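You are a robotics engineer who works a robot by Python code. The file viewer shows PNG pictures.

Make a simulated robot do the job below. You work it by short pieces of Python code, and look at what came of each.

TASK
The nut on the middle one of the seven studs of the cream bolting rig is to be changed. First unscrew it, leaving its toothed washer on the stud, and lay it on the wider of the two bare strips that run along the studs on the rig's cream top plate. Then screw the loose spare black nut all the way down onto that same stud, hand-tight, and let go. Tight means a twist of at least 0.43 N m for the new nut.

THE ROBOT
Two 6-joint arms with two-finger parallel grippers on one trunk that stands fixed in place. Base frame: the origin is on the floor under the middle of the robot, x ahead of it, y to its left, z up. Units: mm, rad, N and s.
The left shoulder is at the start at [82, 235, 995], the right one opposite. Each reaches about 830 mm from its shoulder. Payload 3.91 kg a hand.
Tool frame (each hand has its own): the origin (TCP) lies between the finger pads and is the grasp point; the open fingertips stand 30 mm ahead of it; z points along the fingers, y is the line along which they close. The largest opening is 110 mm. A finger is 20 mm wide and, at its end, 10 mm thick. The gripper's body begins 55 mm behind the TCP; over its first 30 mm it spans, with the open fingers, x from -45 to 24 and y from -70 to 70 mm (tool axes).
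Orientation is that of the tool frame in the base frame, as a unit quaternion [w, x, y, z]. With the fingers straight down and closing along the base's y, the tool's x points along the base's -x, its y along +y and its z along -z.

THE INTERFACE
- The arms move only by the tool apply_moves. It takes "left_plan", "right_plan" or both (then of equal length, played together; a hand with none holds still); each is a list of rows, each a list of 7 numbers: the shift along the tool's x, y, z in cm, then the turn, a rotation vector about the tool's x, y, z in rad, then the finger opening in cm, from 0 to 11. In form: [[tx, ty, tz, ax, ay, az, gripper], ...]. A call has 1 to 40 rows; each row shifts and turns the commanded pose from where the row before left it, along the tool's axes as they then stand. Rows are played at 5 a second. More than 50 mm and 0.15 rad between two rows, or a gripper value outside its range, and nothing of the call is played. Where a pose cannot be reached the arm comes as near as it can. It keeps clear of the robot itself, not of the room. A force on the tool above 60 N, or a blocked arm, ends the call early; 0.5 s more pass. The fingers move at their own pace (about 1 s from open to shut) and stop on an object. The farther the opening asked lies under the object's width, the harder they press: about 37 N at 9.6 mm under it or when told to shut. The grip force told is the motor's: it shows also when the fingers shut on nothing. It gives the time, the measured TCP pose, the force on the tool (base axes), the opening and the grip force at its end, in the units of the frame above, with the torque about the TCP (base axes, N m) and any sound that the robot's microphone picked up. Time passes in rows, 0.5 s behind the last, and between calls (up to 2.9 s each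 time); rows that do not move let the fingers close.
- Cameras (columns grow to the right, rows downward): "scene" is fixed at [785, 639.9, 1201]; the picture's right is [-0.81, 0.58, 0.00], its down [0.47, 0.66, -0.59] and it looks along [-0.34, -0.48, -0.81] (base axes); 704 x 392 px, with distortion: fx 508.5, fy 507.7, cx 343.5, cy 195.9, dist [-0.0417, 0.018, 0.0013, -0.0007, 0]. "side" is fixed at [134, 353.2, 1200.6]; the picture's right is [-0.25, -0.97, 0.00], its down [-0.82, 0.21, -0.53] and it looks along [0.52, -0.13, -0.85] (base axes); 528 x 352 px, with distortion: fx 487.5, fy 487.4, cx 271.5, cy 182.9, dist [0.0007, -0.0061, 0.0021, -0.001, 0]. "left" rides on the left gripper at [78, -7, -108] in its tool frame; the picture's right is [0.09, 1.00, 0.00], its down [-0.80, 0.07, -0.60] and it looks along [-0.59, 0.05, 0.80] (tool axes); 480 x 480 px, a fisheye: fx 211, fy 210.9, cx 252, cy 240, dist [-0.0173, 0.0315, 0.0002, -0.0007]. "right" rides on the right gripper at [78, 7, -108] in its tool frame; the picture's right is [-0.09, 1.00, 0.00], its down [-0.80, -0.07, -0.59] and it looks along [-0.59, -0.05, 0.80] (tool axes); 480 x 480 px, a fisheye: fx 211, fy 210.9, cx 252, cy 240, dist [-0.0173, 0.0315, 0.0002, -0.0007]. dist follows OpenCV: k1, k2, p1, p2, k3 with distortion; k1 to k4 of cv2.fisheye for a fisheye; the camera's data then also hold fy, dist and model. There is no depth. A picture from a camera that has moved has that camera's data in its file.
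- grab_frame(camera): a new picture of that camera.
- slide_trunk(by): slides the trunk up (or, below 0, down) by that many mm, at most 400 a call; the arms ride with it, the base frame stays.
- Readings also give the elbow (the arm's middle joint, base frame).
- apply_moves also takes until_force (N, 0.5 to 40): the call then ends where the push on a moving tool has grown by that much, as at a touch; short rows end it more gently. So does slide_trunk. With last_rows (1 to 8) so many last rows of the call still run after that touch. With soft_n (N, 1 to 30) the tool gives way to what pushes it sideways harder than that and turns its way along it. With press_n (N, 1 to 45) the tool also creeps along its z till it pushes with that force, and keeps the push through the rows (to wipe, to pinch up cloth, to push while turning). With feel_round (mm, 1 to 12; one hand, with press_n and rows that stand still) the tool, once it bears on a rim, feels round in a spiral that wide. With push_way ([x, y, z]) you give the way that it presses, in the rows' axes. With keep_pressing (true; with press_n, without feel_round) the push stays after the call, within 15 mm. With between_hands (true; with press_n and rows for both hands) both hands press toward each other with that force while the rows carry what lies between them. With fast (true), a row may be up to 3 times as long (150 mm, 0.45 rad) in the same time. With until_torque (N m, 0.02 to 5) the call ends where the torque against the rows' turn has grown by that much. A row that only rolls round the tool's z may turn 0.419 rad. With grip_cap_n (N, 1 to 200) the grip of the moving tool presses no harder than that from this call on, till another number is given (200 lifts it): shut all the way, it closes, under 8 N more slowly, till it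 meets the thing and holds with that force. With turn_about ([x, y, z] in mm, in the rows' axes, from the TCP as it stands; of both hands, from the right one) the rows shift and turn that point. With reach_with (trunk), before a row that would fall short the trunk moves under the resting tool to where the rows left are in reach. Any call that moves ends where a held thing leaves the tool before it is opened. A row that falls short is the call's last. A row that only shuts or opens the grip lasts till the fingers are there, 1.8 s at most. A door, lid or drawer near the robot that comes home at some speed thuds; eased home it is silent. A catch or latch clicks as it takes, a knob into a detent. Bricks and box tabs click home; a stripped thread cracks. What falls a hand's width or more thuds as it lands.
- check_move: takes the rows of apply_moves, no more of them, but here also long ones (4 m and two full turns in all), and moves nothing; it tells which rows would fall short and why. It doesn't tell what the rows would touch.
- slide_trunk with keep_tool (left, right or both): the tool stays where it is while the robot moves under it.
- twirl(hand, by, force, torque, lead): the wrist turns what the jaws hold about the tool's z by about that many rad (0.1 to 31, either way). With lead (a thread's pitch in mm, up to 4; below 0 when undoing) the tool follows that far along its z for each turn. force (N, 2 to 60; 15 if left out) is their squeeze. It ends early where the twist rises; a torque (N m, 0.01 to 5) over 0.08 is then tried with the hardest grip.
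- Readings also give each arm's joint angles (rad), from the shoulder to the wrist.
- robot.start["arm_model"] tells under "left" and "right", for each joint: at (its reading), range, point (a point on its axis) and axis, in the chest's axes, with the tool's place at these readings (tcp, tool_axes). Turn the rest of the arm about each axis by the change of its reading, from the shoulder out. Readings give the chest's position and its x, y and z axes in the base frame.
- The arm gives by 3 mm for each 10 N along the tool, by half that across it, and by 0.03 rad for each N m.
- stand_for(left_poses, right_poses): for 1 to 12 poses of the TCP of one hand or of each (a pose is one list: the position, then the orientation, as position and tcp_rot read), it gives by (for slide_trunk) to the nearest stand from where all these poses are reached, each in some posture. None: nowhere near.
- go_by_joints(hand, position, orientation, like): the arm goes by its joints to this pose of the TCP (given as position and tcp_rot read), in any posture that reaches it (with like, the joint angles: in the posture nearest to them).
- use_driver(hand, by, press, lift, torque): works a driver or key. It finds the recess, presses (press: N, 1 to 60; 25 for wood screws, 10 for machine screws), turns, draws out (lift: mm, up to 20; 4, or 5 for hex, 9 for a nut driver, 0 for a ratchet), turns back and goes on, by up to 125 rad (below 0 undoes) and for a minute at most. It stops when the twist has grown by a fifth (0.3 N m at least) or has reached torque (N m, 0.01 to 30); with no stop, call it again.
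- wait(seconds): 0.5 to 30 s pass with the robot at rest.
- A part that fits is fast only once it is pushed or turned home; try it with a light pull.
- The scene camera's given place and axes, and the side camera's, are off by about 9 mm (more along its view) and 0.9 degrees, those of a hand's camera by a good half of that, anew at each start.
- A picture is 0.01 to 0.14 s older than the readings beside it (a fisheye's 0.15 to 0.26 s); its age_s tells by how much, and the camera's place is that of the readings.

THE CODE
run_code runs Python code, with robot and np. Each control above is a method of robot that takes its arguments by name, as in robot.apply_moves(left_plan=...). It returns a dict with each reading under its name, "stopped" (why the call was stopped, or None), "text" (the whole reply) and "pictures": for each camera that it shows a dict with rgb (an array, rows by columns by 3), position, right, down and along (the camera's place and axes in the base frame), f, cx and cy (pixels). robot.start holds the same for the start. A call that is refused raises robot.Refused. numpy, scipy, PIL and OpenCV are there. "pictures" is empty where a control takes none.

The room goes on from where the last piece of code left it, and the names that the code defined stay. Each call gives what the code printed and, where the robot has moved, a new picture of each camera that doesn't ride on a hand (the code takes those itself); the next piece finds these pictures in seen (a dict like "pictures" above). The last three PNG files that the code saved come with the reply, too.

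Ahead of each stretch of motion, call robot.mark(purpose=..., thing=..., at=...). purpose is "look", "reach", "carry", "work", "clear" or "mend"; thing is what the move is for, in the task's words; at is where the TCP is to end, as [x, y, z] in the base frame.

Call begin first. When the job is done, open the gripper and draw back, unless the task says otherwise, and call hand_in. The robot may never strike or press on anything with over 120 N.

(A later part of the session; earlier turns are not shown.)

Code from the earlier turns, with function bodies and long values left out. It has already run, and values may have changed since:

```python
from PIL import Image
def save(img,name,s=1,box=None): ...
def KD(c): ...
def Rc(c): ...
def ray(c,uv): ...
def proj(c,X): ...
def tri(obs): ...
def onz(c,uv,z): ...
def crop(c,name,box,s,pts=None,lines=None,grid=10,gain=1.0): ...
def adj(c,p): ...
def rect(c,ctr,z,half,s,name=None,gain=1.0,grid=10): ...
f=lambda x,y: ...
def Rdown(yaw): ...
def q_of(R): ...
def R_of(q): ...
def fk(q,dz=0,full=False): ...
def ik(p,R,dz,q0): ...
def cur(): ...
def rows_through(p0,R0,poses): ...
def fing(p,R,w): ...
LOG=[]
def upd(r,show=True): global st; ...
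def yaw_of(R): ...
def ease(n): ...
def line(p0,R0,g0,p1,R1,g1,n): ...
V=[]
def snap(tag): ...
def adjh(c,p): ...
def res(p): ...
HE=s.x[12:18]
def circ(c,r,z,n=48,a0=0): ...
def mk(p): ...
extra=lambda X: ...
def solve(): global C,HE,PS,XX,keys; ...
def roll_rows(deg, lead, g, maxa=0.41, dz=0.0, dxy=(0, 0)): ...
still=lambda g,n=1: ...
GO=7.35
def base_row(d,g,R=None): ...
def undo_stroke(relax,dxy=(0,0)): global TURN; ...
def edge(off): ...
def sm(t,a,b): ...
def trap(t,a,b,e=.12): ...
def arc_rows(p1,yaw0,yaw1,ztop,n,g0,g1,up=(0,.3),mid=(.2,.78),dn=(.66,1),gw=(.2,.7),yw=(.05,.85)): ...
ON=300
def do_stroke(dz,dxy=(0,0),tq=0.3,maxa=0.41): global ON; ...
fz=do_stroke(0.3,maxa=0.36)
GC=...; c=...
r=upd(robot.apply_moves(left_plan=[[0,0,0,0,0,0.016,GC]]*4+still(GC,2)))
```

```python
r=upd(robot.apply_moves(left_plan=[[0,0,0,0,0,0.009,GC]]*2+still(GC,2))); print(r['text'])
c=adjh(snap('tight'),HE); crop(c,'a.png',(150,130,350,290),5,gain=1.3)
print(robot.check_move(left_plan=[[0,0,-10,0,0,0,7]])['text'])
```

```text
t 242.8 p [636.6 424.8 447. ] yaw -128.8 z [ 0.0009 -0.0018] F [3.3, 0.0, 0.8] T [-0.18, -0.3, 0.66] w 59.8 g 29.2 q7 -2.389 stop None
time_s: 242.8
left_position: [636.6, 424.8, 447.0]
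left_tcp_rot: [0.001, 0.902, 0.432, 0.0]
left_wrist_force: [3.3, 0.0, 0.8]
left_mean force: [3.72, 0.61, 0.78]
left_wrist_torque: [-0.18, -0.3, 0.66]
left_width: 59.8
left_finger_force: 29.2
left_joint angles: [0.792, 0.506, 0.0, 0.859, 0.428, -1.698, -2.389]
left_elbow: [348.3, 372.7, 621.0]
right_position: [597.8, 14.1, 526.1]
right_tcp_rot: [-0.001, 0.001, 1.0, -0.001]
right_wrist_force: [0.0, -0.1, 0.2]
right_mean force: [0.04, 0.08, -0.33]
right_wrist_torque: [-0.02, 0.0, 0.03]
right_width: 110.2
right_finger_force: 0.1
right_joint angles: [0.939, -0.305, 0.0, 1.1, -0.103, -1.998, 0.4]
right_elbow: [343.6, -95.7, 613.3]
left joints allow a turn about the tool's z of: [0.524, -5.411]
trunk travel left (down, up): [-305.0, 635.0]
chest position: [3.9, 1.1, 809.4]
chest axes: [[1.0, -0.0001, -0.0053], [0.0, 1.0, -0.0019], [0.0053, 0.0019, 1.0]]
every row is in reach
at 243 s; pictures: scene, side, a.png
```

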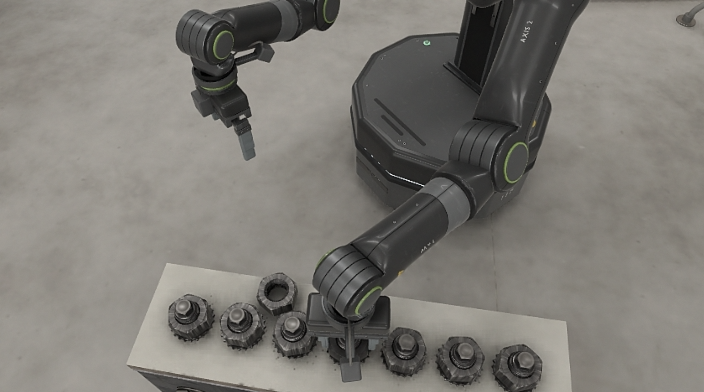

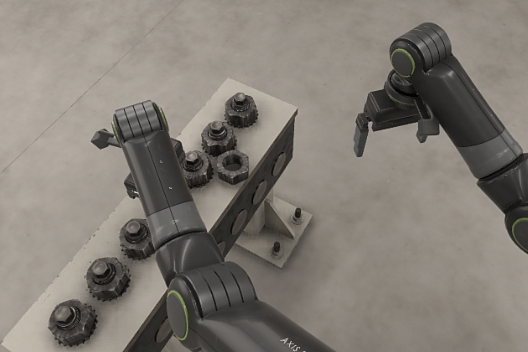

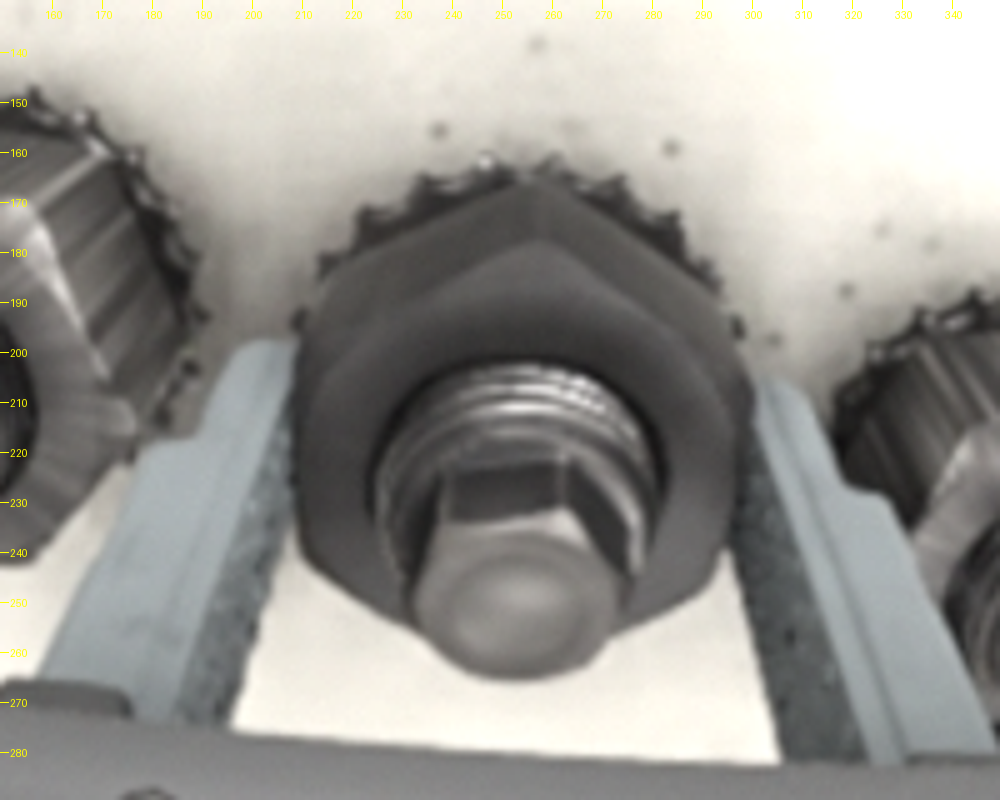

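```python
ims=[]
for v,g in [(V[4],1.3),(V[5],1.3),(V[-1],1.2),(V[7],1.2)]:
    crop(v,'t.png',(203,155,305,272),4,gain=g); ims.append(Image.open('t.png').copy())
W=Image.new('RGB',(ims[0].width*4,ims[0].height))
for i,im in enumerate(ims): W.paste(im,(i*im.width,0))
import os; os.remove('t.png'); W.save('a.png')
for v in [V[4],V[5],V[-1],V[7],V[8]]:
    g=np.asarray(v['rgb']).astype(float).mean(2)
    def edge_at(prof,a):
        d=np.abs(np.diff(prof)); i=int(np.argmax(d)); j=np.arange(max(i-1,0),min(i+2,len(d))); return round(a+.5+float((d[j]*j).sum()/d[j].sum()),2)
    print(v['tag'],v['tcp'][0],'stud far',edge_at(g[258:272,250:256].mean(1),258),'nut lower-left',edge_at(g[243:258,219:222].mean(1),243),'nut lower-right',edge_at(g[245:260,283:286].mean(1),245))
```

```text
grip0 [636.  425.1 445.8] stud far 267.64 nut lower-left 250.74 nut lower-right 256.51
turn60 [636.3 423.6 446.3] stud far 267.16 nut lower-left 249.46 nut lower-right 253.25
tight [636.6 424.8 447. ] stud far 265.71 nut lower-left 249.35 nut lower-right 251.49
back1 [635.7 426.  447.7] stud far 265.35 nut lower-left 250.56 nut lower-right 253.61
turn525 [637.3 425.  449.5] stud far 262.57 nut lower-left 253.08 nut lower-right 253.68
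at 243 s; pictures: a.png
```

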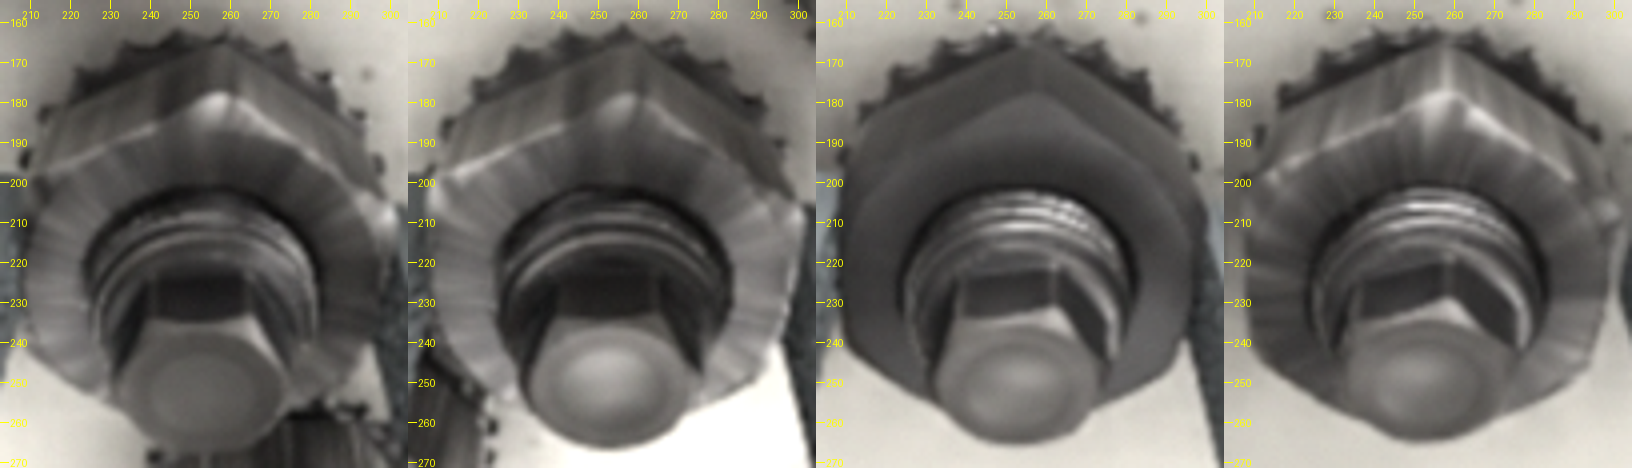

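```python
r=upd(robot.apply_moves(left_plan=[[0,0,0,0,0,0.012,GC]]*3+still(GC,2),until_torque=0.3)); print(r['text'])
c=adjh(snap('tight2'),HE); crop(c,'a.png',(150,130,350,290),5,gain=1.3)
```

```text
t 243.9 p [636.6 424.8 447. ] yaw -130.7 z [0. 0.] F [3.1, -3.2, 0.9] T [0.16, 0.28, 0.63] w 59.8 g 29.5 q7 -2.421 stop None
time_s: 243.9
left_position: [636.6, 424.8, 447.0]
left_tcp_rot: [0.0, 0.909, 0.417, 0.0]
left_wrist_force: [3.1, -3.2, 0.9]
left_mean force: [2.24, -1.87, 1.17]
left_wrist_torque: [0.16, 0.28, 0.63]
left_width: 59.8
left_finger_force: 29.5
left_joint angles: [0.792, 0.506, 0.0, 0.855, 0.428, -1.696, -2.421]
left_elbow: [346.8, 377.0, 620.5]
right_position: [597.7, 14.0, 526.1]
right_tcp_rot: [-0.001, 0.001, 1.0, -0.001]
right_wrist_force: [0.4, 1.1, 0.2]
right_mean force: [-0.12, 0.07, 0.21]
right_wrist_torque: [0.01, -0.01, -0.01]
right_width: 110.2
right_finger_force: 0.0
right_joint angles: [0.939, -0.305, 0.0, 1.1, -0.103, -1.998, 0.4]
right_elbow: [343.6, -95.7, 613.3]
left joints allow a turn about the tool's z of: [0.524, -5.411]
trunk travel left (down, up): [-305.0, 635.0]
chest position: [3.6, 0.9, 809.4]
chest axes: [[1.0, -0.0001, -0.0051], [0.0001, 1.0, -0.0016], [0.0051, 0.0016, 1.0]]
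at 244 s; pictures: scene, side, a.png
```

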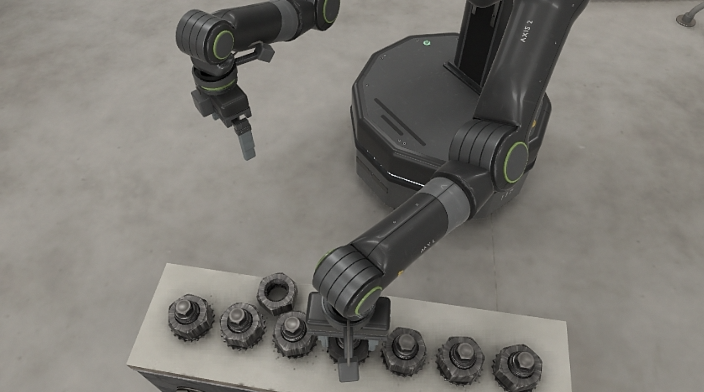

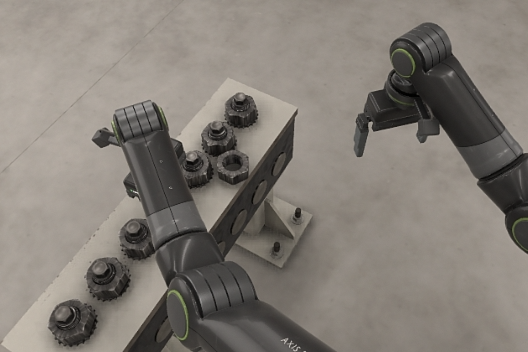

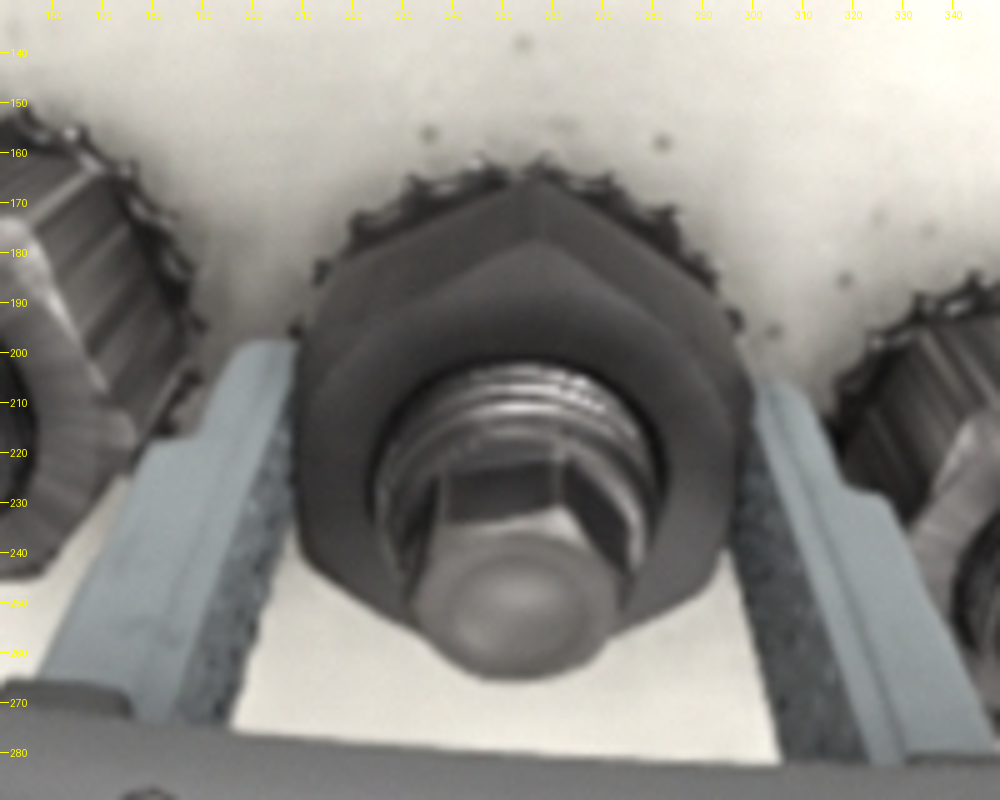

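```python
r=upd(robot.apply_moves(left_plan=[[0,0,0,0,0,0.032,GC]]*5+still(GC,2),until_torque=0.25)); print(r['text'])
c=adjh(snap('tight3'),HE); crop(c,'a.png',(150,130,350,290),5,gain=1.3)
```

```text
t 246.2 p [636.7 424.7 446.8] yaw -139.8 z [ 0.0026 -0.0012] F [2.6, -2.8, 1.0] T [-0.03, -0.01, 0.83] w 59.8 g 29.2 q7 -2.58 stop None
time_s: 246.2
left_position: [636.7, 424.7, 446.8]
left_tcp_rot: [0.001, 0.939, 0.344, 0.001]
left_wrist_force: [2.6, -2.8, 1.0]
left_mean force: [1.76, -2.25, 1.5]
left_wrist_torque: [-0.03, -0.01, 0.83]
left_width: 59.8
left_finger_force: 29.2
left_joint angles: [0.794, 0.506, 0.0, 0.853, 0.429, -1.696, -2.58]
left_elbow: [346.8, 377.0, 620.5]
right_position: [597.7, 14.0, 526.1]
right_tcp_rot: [-0.001, 0.001, 1.0, -0.001]
right_wrist_force: [0.1, -0.1, 0.2]
right_mean force: [0.04, -0.19, -0.19]
right_wrist_torque: [0.03, 0.0, 0.01]
right_width: 110.2
right_finger_force: 0.1
right_joint angles: [0.939, -0.305, 0.0, 1.1, -0.103, -1.998, 0.4]
right_elbow: [343.6, -95.7, 613.3]
left joints allow a turn about the tool's z of: [0.349, -5.585]
trunk travel left (down, up): [-305.0, 635.0]
chest position: [3.6, 0.9, 809.4]
chest axes: [[1.0, 0.0, -0.0051], [0.0, 1.0, -0.0016], [0.0051, 0.0016, 1.0]]
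at 246 s; pictures: scene, side, a.png
```

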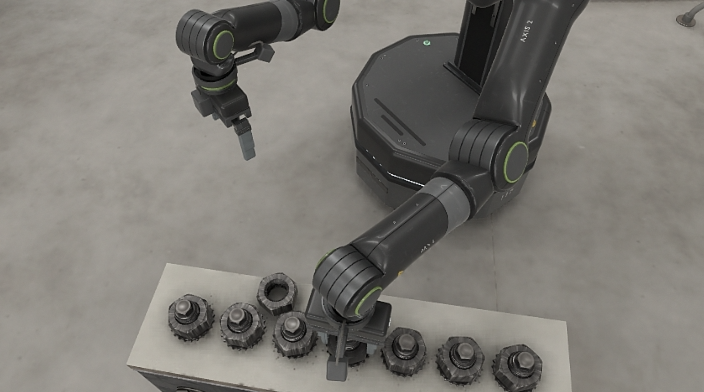

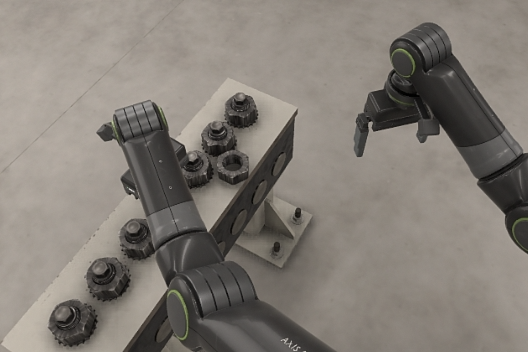

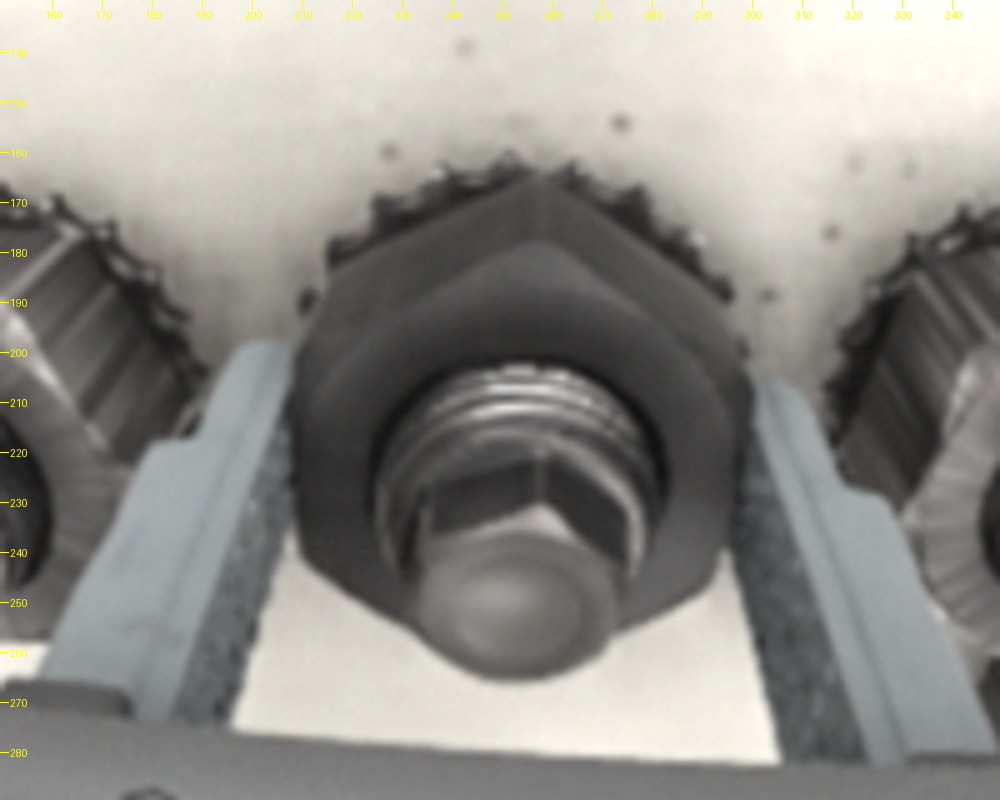

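```python
rows,pp=arc_rows([585,395,548],-140,-140,548,9,7.0,11,up=(0,.85),mid=(.45,1),dn=(.8,1),gw=(.6,.95))
print(pp.round(0)); ck=robot.check_move(left_plan=rows); print(ck['text'])
if 'every row' in ck['text']:
    robot.mark(purpose='clear',thing='new black nut on the middle stud',at=[585,395,548])
    r=upd(robot.apply_moves(left_plan=still(7.0)+rows)); print(r['text'])
    c=snap('end'); save(c['rgb'],'a.png',2)
    s1=robot.grab_frame(camera='scene')['pictures']['scene']; s2=robot.grab_frame(camera='right')['pictures']['right']
    crop(s1,'b.png',(150,250,570,392),3.5,grid=0); crop(s2,'c.png',(280,80,480,300),5,grid=0)
print([ (l['time_s'],x) for l in LOG for x in l['text'].split('\n') if any(w in x for w in('sound','heard','crack','thud','click'))])
```

```text
[[637. 425. 452.]
 [637. 425. 464.]
 [637. 425. 481.]
 [637. 425. 501.]
 [632. 422. 520.]
 [619. 415. 536.]
 [603. 406. 546.]
 [590. 398. 548.]
 [585. 395. 548.]]
left hand would fall short: row 7, 8, 9 (row 7: joint 5 at its end (1 is at the shoulder); short by 7.0 mm and 0.0 rad; the last pose is in reach with the trunk moved by 50.0 mm; with reach_with the robot looks for a place from which the rows are in reach)
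[]
at 246 s; pictures: scene, side
```

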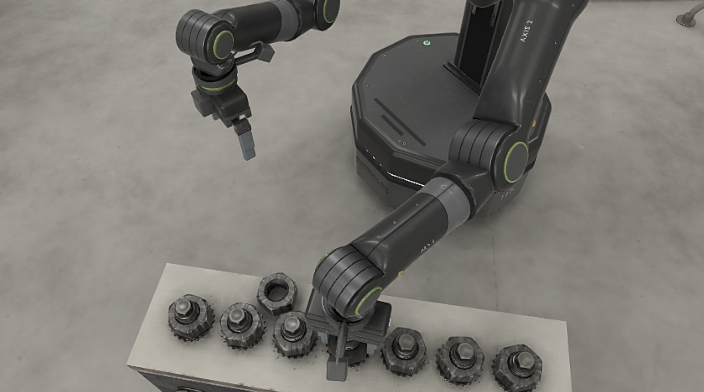

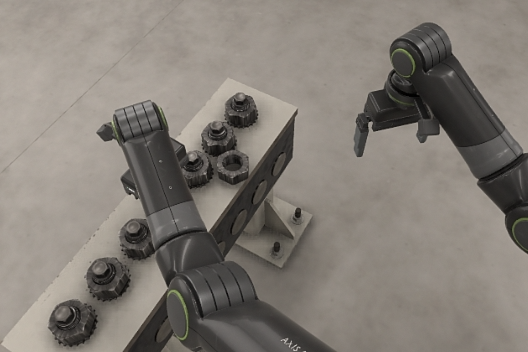

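```python
p0=cur()[0]
rows,pp=arc_rows([p0[0],p0[1],540],-140,-140,540,8,7.0,11,up=(0,1),gw=(.62,.95))
ck=robot.check_move(left_plan=rows); print(ck['text'])
if 'every row' in ck['text']:
    robot.mark(purpose='clear',thing='new black nut on the middle stud',at=[637,425,640])
    r=upd(robot.apply_moves(left_plan=still(7.0)+rows))
    if not r['stopped']: r=upd(robot.slide_trunk(by=100))
    c=snap('end'); crop(c,'a.png',(100,60,400,290),4,grid=0)
    s1=robot.grab_frame(camera='scene')['pictures']['scene']; s2=robot.grab_frame(camera='right')['pictures']['right']
    crop(s1,'b.png',(150,250,570,392),3.5,grid=0); save(s2['rgb'],'c.png',2)
print([ (l['time_s'],x) for l in LOG for x in l['text'].split('\n') if any(w in x for w in('sound','heard','crack','thud','click'))])
```

```text
every row is in reach
t 248.8 p [637.3 426.9 539.3] yaw -141.2 z [-0.0012 -0.0026] F [0.6, 0.6, 0.7] T [-0.01, 0.0, 0.0] w 110.0 g 0.0 q7 -2.553 stop None
t 250.6 p [637.3 425.3 637.8] yaw -141.2 z [-0.0024 -0.0051] F [0.5, -0.1, 0.6] T [0.0, 0.01, 0.01] w 110.0 g 0.1 q7 -2.552 stop None
[]
at 251 s; pictures: scene, side, a.png, b.png, c.png
```

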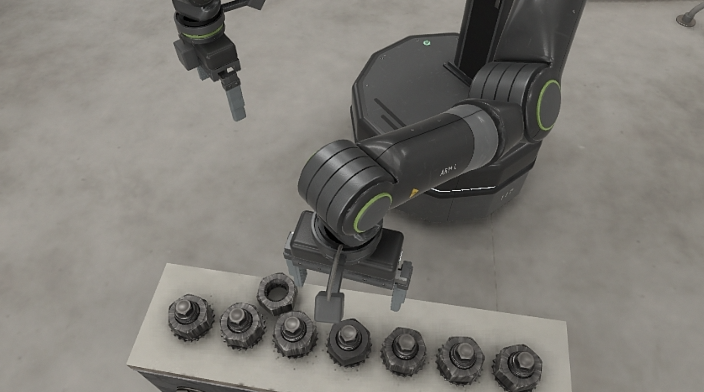

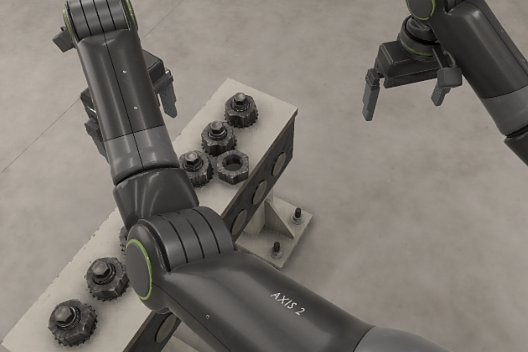

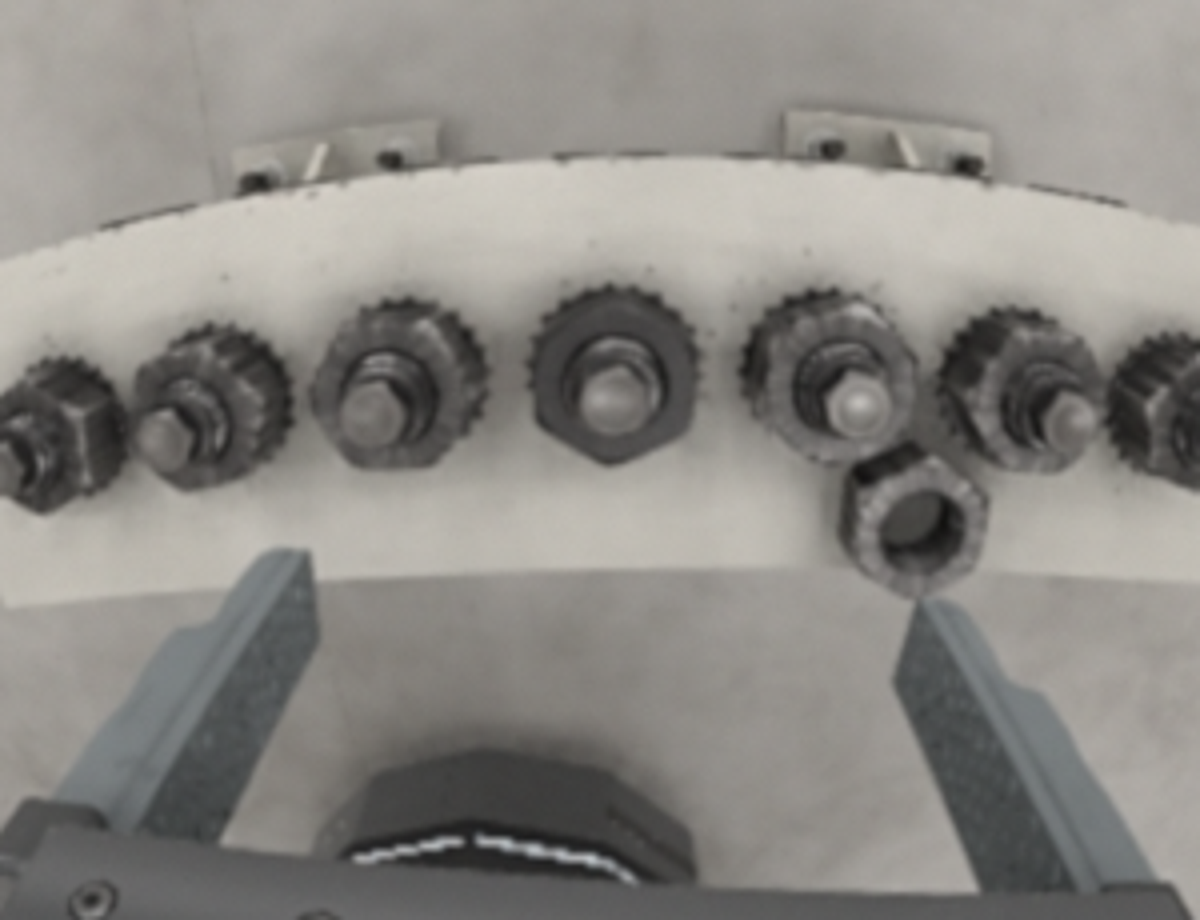

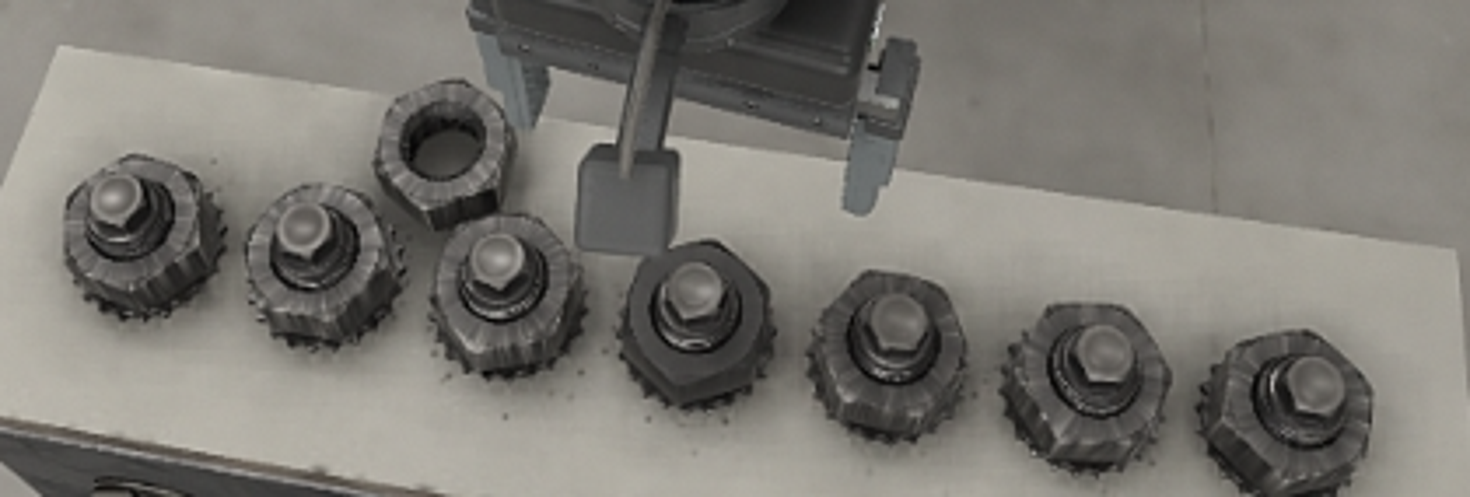

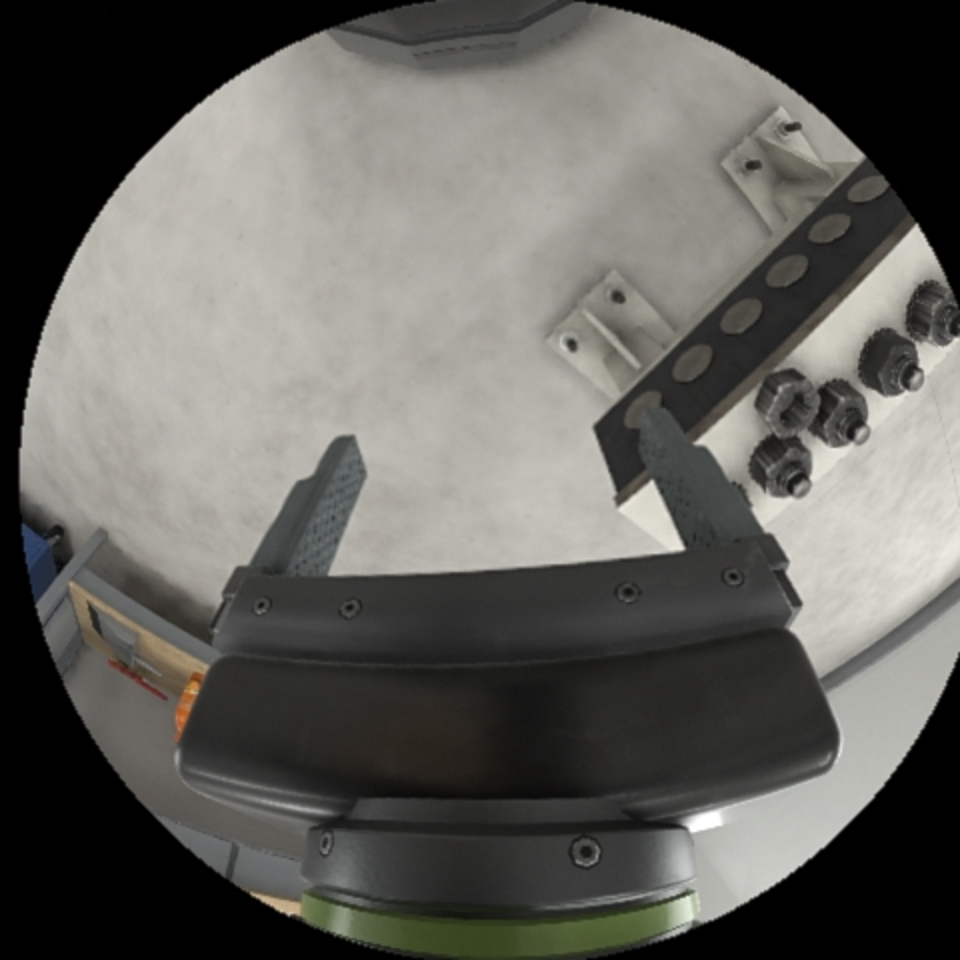

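Request:
hand_in()

```text
Handed in.
```

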